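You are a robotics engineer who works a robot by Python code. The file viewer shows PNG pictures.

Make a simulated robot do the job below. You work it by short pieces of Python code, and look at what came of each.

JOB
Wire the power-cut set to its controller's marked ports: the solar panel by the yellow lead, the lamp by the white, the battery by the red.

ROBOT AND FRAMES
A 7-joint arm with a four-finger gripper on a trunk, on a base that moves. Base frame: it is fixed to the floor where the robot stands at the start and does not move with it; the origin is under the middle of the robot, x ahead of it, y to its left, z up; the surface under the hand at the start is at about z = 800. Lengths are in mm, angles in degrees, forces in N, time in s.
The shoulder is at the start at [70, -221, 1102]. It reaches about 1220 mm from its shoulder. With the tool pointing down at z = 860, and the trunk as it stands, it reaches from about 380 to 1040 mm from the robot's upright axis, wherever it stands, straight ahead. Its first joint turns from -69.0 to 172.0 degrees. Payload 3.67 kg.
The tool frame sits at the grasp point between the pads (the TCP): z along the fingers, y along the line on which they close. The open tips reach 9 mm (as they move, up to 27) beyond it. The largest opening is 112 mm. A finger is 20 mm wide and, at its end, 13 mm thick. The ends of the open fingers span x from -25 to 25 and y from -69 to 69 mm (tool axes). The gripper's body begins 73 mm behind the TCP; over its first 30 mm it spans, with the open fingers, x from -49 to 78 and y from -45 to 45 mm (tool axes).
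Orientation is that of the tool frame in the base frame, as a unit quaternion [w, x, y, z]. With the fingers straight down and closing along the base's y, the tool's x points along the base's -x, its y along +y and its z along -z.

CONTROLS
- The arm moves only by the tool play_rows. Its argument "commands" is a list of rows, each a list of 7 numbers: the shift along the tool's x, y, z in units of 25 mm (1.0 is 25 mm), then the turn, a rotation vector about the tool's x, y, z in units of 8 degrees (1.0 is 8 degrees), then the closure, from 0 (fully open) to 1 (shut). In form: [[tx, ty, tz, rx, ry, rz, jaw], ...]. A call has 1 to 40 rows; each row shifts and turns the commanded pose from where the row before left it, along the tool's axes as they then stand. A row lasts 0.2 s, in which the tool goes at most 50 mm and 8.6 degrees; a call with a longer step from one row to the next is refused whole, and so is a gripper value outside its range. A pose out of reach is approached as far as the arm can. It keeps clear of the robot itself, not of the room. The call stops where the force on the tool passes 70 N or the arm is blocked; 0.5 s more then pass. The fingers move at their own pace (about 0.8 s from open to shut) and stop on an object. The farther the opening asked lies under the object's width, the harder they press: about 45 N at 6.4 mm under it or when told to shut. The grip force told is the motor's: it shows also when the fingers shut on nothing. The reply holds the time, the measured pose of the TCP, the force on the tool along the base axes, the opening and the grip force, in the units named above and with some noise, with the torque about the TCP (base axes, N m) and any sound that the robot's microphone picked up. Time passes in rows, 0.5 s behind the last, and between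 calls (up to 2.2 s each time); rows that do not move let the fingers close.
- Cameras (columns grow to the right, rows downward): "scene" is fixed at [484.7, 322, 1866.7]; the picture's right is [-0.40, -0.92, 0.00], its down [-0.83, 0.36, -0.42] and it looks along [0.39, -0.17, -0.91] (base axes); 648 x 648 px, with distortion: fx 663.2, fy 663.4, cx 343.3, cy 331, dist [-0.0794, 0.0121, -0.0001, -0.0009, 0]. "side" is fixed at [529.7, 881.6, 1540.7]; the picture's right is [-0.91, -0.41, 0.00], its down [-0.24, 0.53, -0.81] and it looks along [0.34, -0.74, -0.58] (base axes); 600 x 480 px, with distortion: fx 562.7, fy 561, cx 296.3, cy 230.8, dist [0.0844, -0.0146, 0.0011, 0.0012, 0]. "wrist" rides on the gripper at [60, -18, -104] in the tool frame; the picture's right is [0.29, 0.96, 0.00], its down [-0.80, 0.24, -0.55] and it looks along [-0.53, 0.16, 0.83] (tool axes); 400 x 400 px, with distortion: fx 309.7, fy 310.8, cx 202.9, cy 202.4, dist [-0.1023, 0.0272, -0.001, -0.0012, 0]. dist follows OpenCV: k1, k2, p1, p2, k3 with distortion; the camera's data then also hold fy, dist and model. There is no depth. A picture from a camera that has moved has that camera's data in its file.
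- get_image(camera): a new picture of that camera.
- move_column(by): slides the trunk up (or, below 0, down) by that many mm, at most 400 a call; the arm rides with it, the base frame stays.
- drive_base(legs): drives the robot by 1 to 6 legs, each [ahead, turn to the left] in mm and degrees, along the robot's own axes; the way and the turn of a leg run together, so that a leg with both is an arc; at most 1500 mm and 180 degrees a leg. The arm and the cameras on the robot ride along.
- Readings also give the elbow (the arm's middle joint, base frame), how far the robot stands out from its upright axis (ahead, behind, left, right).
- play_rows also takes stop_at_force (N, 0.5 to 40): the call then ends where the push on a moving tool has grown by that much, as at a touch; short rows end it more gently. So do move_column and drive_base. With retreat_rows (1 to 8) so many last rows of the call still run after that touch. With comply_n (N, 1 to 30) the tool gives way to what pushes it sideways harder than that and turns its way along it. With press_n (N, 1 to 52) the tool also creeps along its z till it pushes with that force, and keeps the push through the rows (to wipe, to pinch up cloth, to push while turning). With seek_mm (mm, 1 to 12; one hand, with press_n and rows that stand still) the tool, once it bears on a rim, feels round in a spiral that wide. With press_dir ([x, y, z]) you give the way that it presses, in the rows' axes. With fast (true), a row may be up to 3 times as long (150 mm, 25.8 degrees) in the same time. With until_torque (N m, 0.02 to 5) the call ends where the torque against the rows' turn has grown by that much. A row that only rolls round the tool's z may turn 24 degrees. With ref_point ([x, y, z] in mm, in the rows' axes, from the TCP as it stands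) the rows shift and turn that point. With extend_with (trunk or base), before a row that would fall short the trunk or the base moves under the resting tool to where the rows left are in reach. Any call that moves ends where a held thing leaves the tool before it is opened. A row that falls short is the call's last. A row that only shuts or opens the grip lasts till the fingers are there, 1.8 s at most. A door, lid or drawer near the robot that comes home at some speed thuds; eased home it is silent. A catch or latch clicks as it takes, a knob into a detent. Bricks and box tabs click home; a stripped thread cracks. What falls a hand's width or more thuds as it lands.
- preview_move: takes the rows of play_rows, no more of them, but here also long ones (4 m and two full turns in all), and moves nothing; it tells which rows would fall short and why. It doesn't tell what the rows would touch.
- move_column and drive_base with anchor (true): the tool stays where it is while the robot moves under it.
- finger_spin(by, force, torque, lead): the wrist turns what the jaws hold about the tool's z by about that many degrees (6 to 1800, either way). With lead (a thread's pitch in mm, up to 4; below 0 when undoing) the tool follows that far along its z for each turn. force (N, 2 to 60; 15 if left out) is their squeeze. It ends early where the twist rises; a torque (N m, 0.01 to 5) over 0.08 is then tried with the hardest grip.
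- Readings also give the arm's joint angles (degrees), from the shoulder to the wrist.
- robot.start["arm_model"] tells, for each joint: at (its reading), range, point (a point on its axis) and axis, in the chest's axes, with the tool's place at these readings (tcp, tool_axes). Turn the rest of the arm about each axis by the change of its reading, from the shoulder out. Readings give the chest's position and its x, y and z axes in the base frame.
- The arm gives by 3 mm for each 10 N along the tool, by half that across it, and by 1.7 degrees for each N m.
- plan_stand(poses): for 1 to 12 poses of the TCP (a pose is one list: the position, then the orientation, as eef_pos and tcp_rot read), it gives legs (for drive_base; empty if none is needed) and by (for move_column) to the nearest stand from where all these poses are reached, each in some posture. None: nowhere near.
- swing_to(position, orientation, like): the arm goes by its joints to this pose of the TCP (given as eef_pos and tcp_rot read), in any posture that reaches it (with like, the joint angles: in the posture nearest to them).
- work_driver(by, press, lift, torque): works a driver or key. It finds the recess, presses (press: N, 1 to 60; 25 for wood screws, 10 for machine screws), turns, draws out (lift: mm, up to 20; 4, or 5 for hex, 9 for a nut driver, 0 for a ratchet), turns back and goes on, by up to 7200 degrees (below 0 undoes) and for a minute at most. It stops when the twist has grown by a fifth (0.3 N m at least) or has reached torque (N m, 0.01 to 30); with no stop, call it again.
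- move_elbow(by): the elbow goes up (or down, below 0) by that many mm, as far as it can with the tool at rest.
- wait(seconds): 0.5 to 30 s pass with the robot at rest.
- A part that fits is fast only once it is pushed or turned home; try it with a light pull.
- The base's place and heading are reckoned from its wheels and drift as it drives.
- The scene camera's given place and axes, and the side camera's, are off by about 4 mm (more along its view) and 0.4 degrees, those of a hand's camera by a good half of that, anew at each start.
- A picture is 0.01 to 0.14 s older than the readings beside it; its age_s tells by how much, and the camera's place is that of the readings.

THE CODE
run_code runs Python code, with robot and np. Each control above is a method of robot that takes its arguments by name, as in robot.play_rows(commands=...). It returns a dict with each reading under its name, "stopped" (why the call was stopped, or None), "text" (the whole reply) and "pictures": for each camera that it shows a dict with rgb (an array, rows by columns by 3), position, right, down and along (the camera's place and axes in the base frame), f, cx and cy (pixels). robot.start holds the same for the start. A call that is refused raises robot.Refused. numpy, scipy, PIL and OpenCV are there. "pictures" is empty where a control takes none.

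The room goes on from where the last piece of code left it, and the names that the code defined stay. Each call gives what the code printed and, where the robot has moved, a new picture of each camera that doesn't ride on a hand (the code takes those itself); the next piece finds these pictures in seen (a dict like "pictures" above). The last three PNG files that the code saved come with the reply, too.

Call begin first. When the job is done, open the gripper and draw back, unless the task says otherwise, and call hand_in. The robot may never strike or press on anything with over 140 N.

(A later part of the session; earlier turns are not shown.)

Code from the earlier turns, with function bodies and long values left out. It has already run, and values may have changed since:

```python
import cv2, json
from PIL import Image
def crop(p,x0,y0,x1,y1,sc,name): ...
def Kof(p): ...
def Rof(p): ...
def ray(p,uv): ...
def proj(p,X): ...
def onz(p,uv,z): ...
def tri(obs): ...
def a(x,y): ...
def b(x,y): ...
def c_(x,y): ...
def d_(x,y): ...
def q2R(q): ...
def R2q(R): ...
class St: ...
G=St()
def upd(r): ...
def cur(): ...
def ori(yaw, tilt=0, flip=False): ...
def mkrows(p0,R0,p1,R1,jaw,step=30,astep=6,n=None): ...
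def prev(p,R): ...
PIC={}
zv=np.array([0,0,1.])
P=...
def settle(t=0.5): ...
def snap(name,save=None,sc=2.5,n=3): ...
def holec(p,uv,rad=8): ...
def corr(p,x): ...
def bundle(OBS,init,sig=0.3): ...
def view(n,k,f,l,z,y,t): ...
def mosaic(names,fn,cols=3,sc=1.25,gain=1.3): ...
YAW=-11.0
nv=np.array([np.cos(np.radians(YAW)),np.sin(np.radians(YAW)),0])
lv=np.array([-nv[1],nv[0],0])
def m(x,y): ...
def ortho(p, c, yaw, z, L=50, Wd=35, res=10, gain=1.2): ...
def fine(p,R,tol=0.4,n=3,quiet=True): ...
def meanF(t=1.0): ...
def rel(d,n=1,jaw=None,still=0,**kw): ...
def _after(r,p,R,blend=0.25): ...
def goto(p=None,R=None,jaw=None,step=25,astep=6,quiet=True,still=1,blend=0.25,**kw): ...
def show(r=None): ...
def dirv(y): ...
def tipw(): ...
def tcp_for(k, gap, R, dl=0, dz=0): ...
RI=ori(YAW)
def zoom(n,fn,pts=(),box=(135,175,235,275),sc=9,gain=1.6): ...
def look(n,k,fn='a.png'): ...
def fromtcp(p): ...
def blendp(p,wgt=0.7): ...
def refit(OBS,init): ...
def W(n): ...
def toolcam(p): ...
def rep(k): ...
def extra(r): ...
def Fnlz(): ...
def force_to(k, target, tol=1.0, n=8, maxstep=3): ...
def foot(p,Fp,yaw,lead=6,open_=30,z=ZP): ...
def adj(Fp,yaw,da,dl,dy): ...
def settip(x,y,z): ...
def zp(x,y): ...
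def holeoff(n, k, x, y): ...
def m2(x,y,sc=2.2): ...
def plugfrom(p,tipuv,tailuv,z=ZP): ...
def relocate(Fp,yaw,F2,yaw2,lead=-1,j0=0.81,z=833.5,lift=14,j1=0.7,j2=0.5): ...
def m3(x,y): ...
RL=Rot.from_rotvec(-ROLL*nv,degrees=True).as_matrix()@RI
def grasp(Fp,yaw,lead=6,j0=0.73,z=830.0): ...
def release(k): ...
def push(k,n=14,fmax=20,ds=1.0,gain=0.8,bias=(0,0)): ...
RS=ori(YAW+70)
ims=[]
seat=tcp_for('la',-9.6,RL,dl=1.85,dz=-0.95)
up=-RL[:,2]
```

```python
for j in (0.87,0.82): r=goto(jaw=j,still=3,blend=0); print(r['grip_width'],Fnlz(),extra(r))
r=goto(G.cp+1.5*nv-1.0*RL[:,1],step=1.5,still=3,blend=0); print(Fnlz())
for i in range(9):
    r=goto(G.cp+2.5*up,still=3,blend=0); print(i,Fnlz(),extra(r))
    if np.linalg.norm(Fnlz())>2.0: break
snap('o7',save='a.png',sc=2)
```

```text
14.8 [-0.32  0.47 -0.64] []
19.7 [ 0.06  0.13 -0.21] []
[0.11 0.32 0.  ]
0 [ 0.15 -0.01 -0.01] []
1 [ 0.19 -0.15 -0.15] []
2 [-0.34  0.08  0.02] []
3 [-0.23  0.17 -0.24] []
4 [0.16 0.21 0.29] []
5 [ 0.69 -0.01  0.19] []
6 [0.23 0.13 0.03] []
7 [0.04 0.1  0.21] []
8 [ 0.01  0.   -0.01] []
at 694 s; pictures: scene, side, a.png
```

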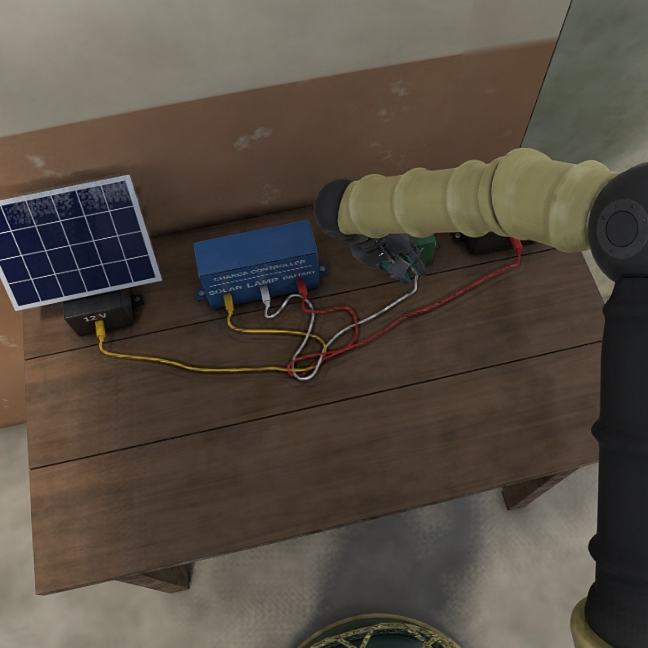

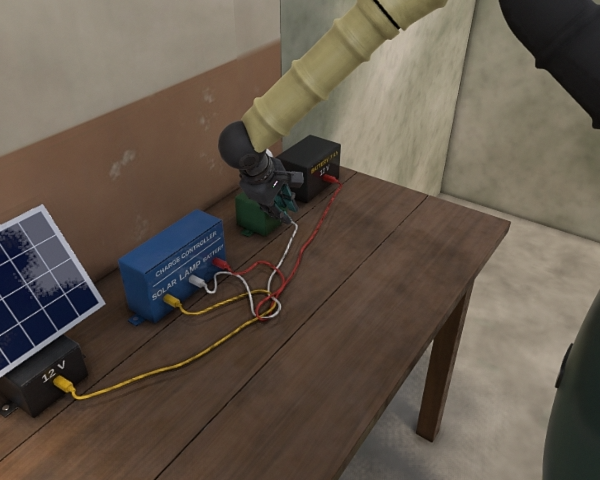

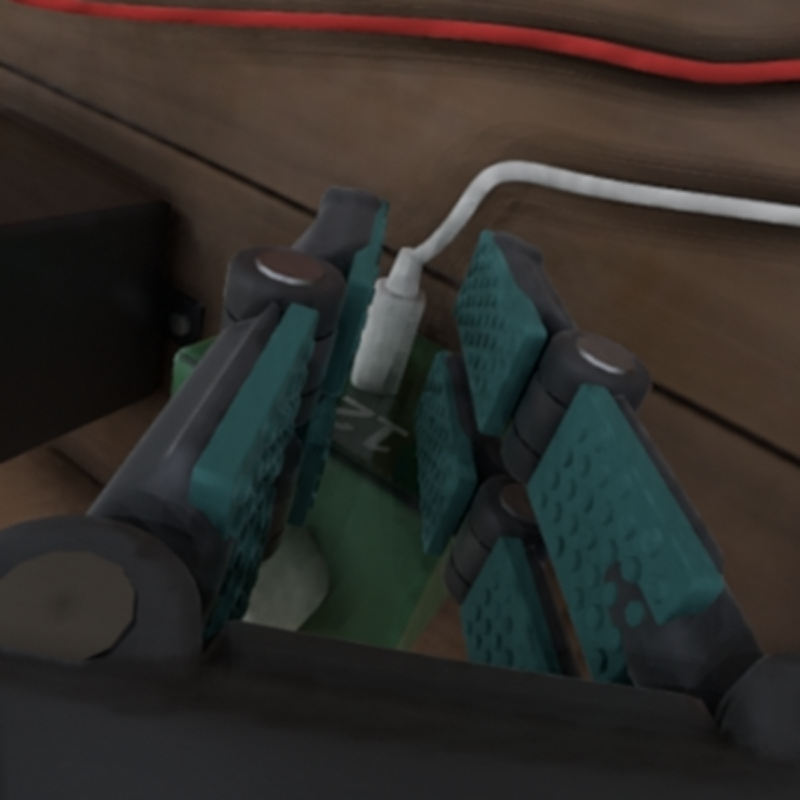

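```python
goto(G.cp+15*up-4*nv,step=4,stop_at_force=3)
goto(G.cp-60*nv+20*zv,step=10)
goto(P['la']-100*nv+85*zv+30*lv,RI,step=15,jaw=0.3)
ims=[]
for n,k in [('o5','cB'),('o3','cL'),('o1','cS'),('o2','pS')]:
    p0,R0=PIC[n]['tcp']
    goto(p0+[0,0,15],R0,jaw=0.3,step=20); goto(p0,R0,step=8); snap(n+'b',n=5)
    # register on the lettering, then measure the shift of the plug's front edge
    A=PIC[n]['rgb'].astype(np.float32);Bm=PIC[n+'b']['rgb'].astype(np.float32)
    def shift(box):
        x0,y0,x1,y1=box; s_=4
        a_=cv2.resize(A[y0:y1,x0:x1],None,fx=s_,fy=s_,interpolation=cv2.INTER_CUBIC); b_=cv2.resize(Bm[y0-8:y1+8,x0-8:x1+8],None,fx=s_,fy=s_,interpolation=cv2.INTER_CUBIC)
        m_=cv2.matchTemplate(b_,a_,cv2.TM_CCOEFF_NORMED); _,mx,_,loc=cv2.minMaxLoc(m_); return np.array(loc)/s_-8,round(mx,3)
    u,v=proj(W(n),P[k]+5*zv).astype(int)
    print(k,'text',*shift((u-35,v+6,u+35,v+28)),'plug front',*shift((u-13,v-18,u+15,v+4)))
    ims.append(np.vstack([zoom(q,None,box=(130,165,230,275),sc=4,gain=1.7) for q in (n,n+'b')]))
    goto(p0+[0,0,25]-15*nv,step=12)
Image.fromarray(np.hstack(ims)).save('a.png')
```

```text
cB text [0.5 0. ] 0.959 plug front [ 0.5  -0.25] 0.996
cL text [-1.5   1.75] 0.992 plug front [-1.25  1.75] 0.996
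cS text [0.   0.25] 0.994 plug front [0.25 0.25] 0.998
pS text [-0.25  0.25] 0.995 plug front [-0.75  0.25] 0.997
at 717 s; pictures: scene, side, a.png
```

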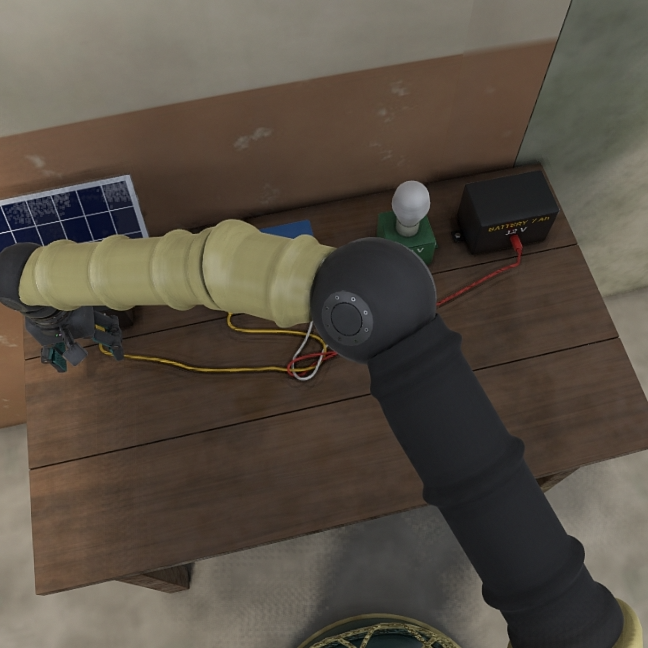

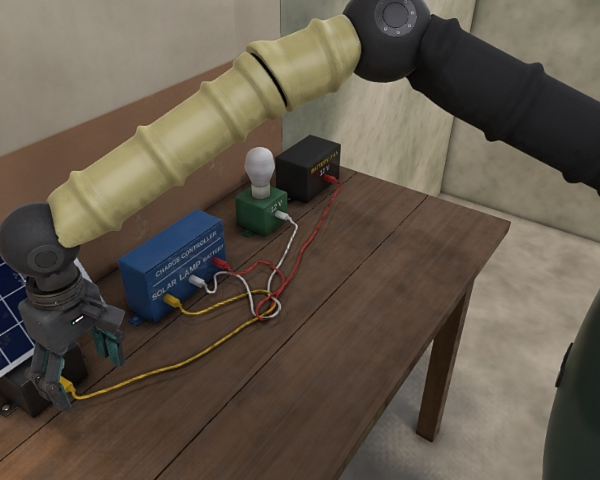

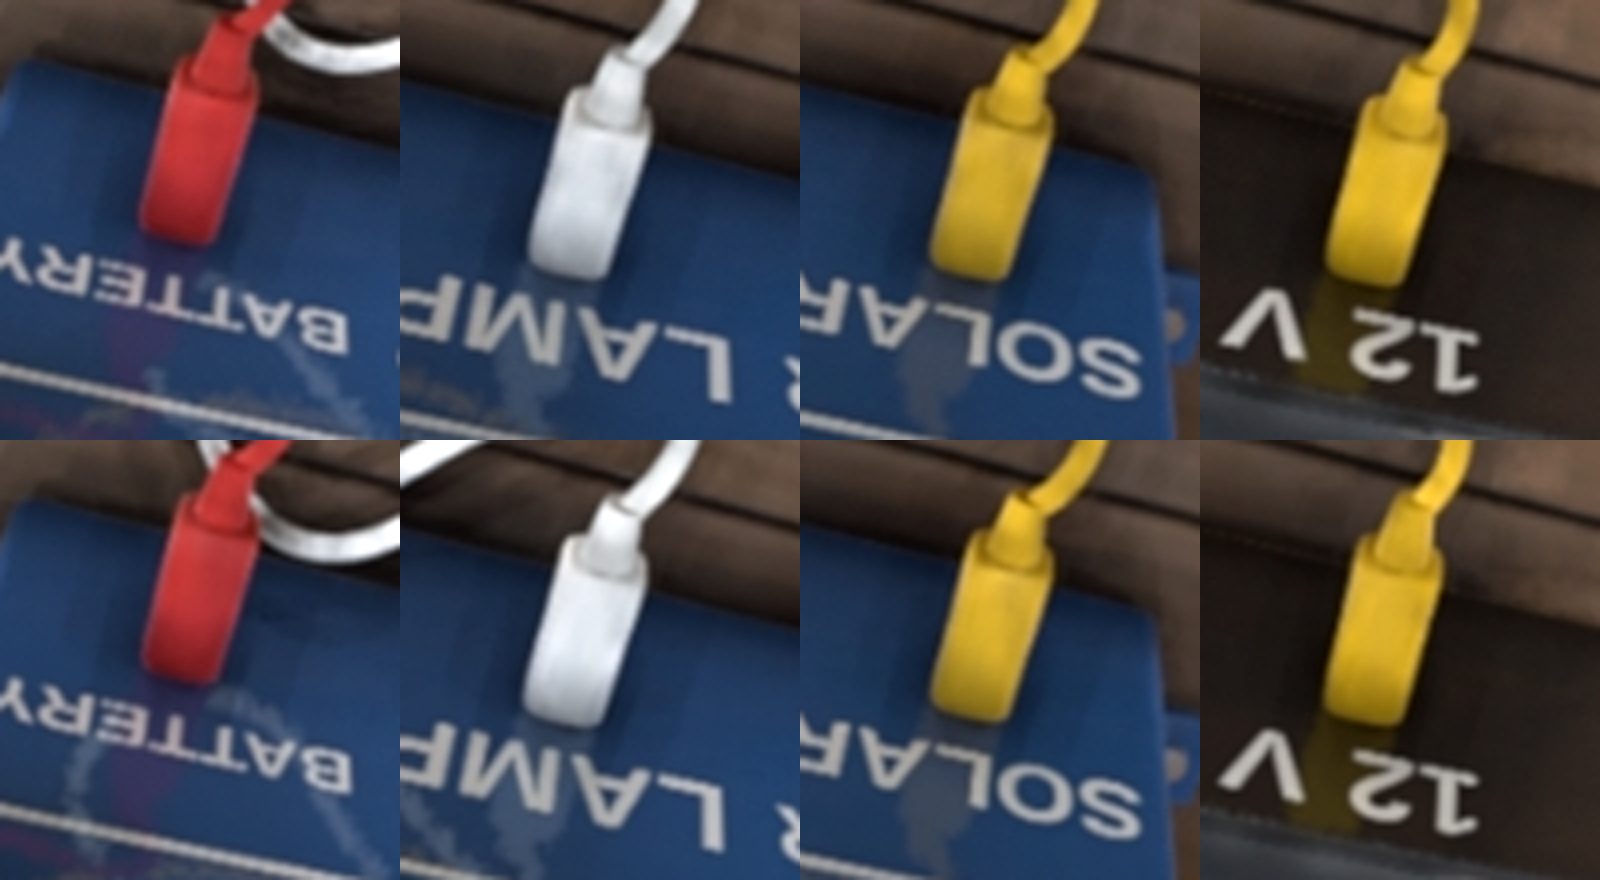

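```python
goto(P['cS']-120*nv+110*zv,RI,step=25,jaw=0.5)
ims=[]
for k in ['la','ba']:
    goto(P[k]-100*nv+42*lv+95*zv,RS,step=25); goto(P[k]-62*nv+42*lv+70*zv,RS,step=12); snap('z'+k,n=6)
    ims.append(np.hstack([ortho(W(q+k),P[k]-12*nv,YAW,P[k][2]+5,35,14,11,gain=1.7) for q in 'vz']))
    goto(P[k]-100*nv+42*lv+95*zv,RS,step=15)
Image.fromarray(np.vstack(ims)).save('a.png')
goto([720,-120,1100],RI,step=30,jaw=0.0,still=3,quiet=False)
r=settle(3); show()
```

```text
t 733.7 pos [719.2, -120.8, 1100.2] F [0.5, 0.7, -0.9] T [-0.01, -0.01, -0.01] w 111.7 gf 0.1
    ['mean force: [-0.61, -0.12, 0.18]']
    err [-0.8 -0.8  0.2] [ 0.15  0.33 -0.02]
t 736.7 pos [719.3, -120.5, 1100.1] F [-0.4, 0.0, 0.3] T [0.01, 0.01, -0.01] w 111.7 gf 0.1
    ['mean force: [-0.05, -0.07, -0.02]']
at 737 s; pictures: scene, side, a.png
```

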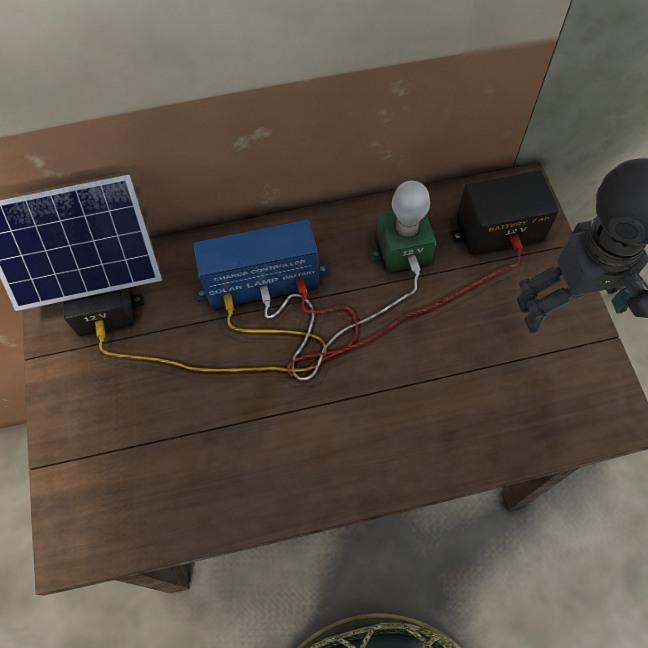

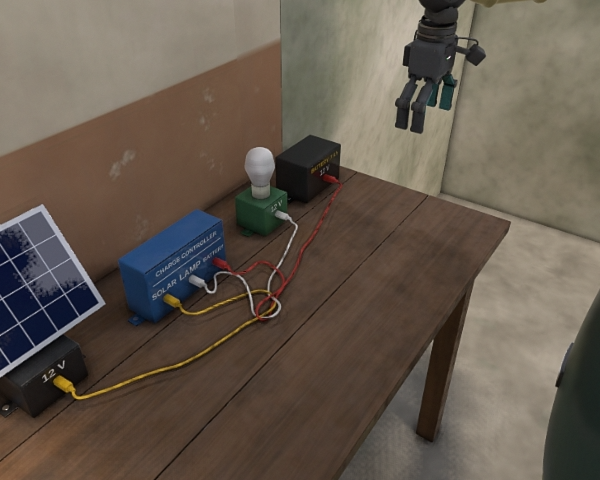

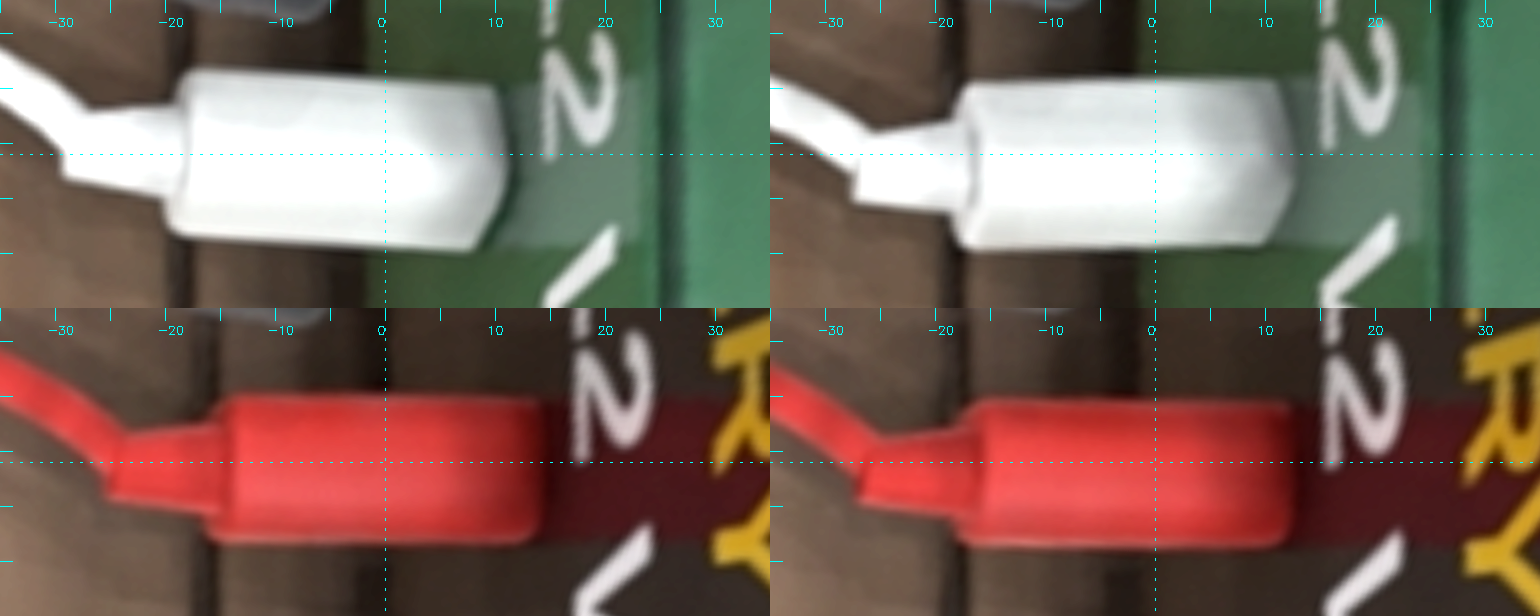

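Request:
hand_in()

```text
Handed in.
```

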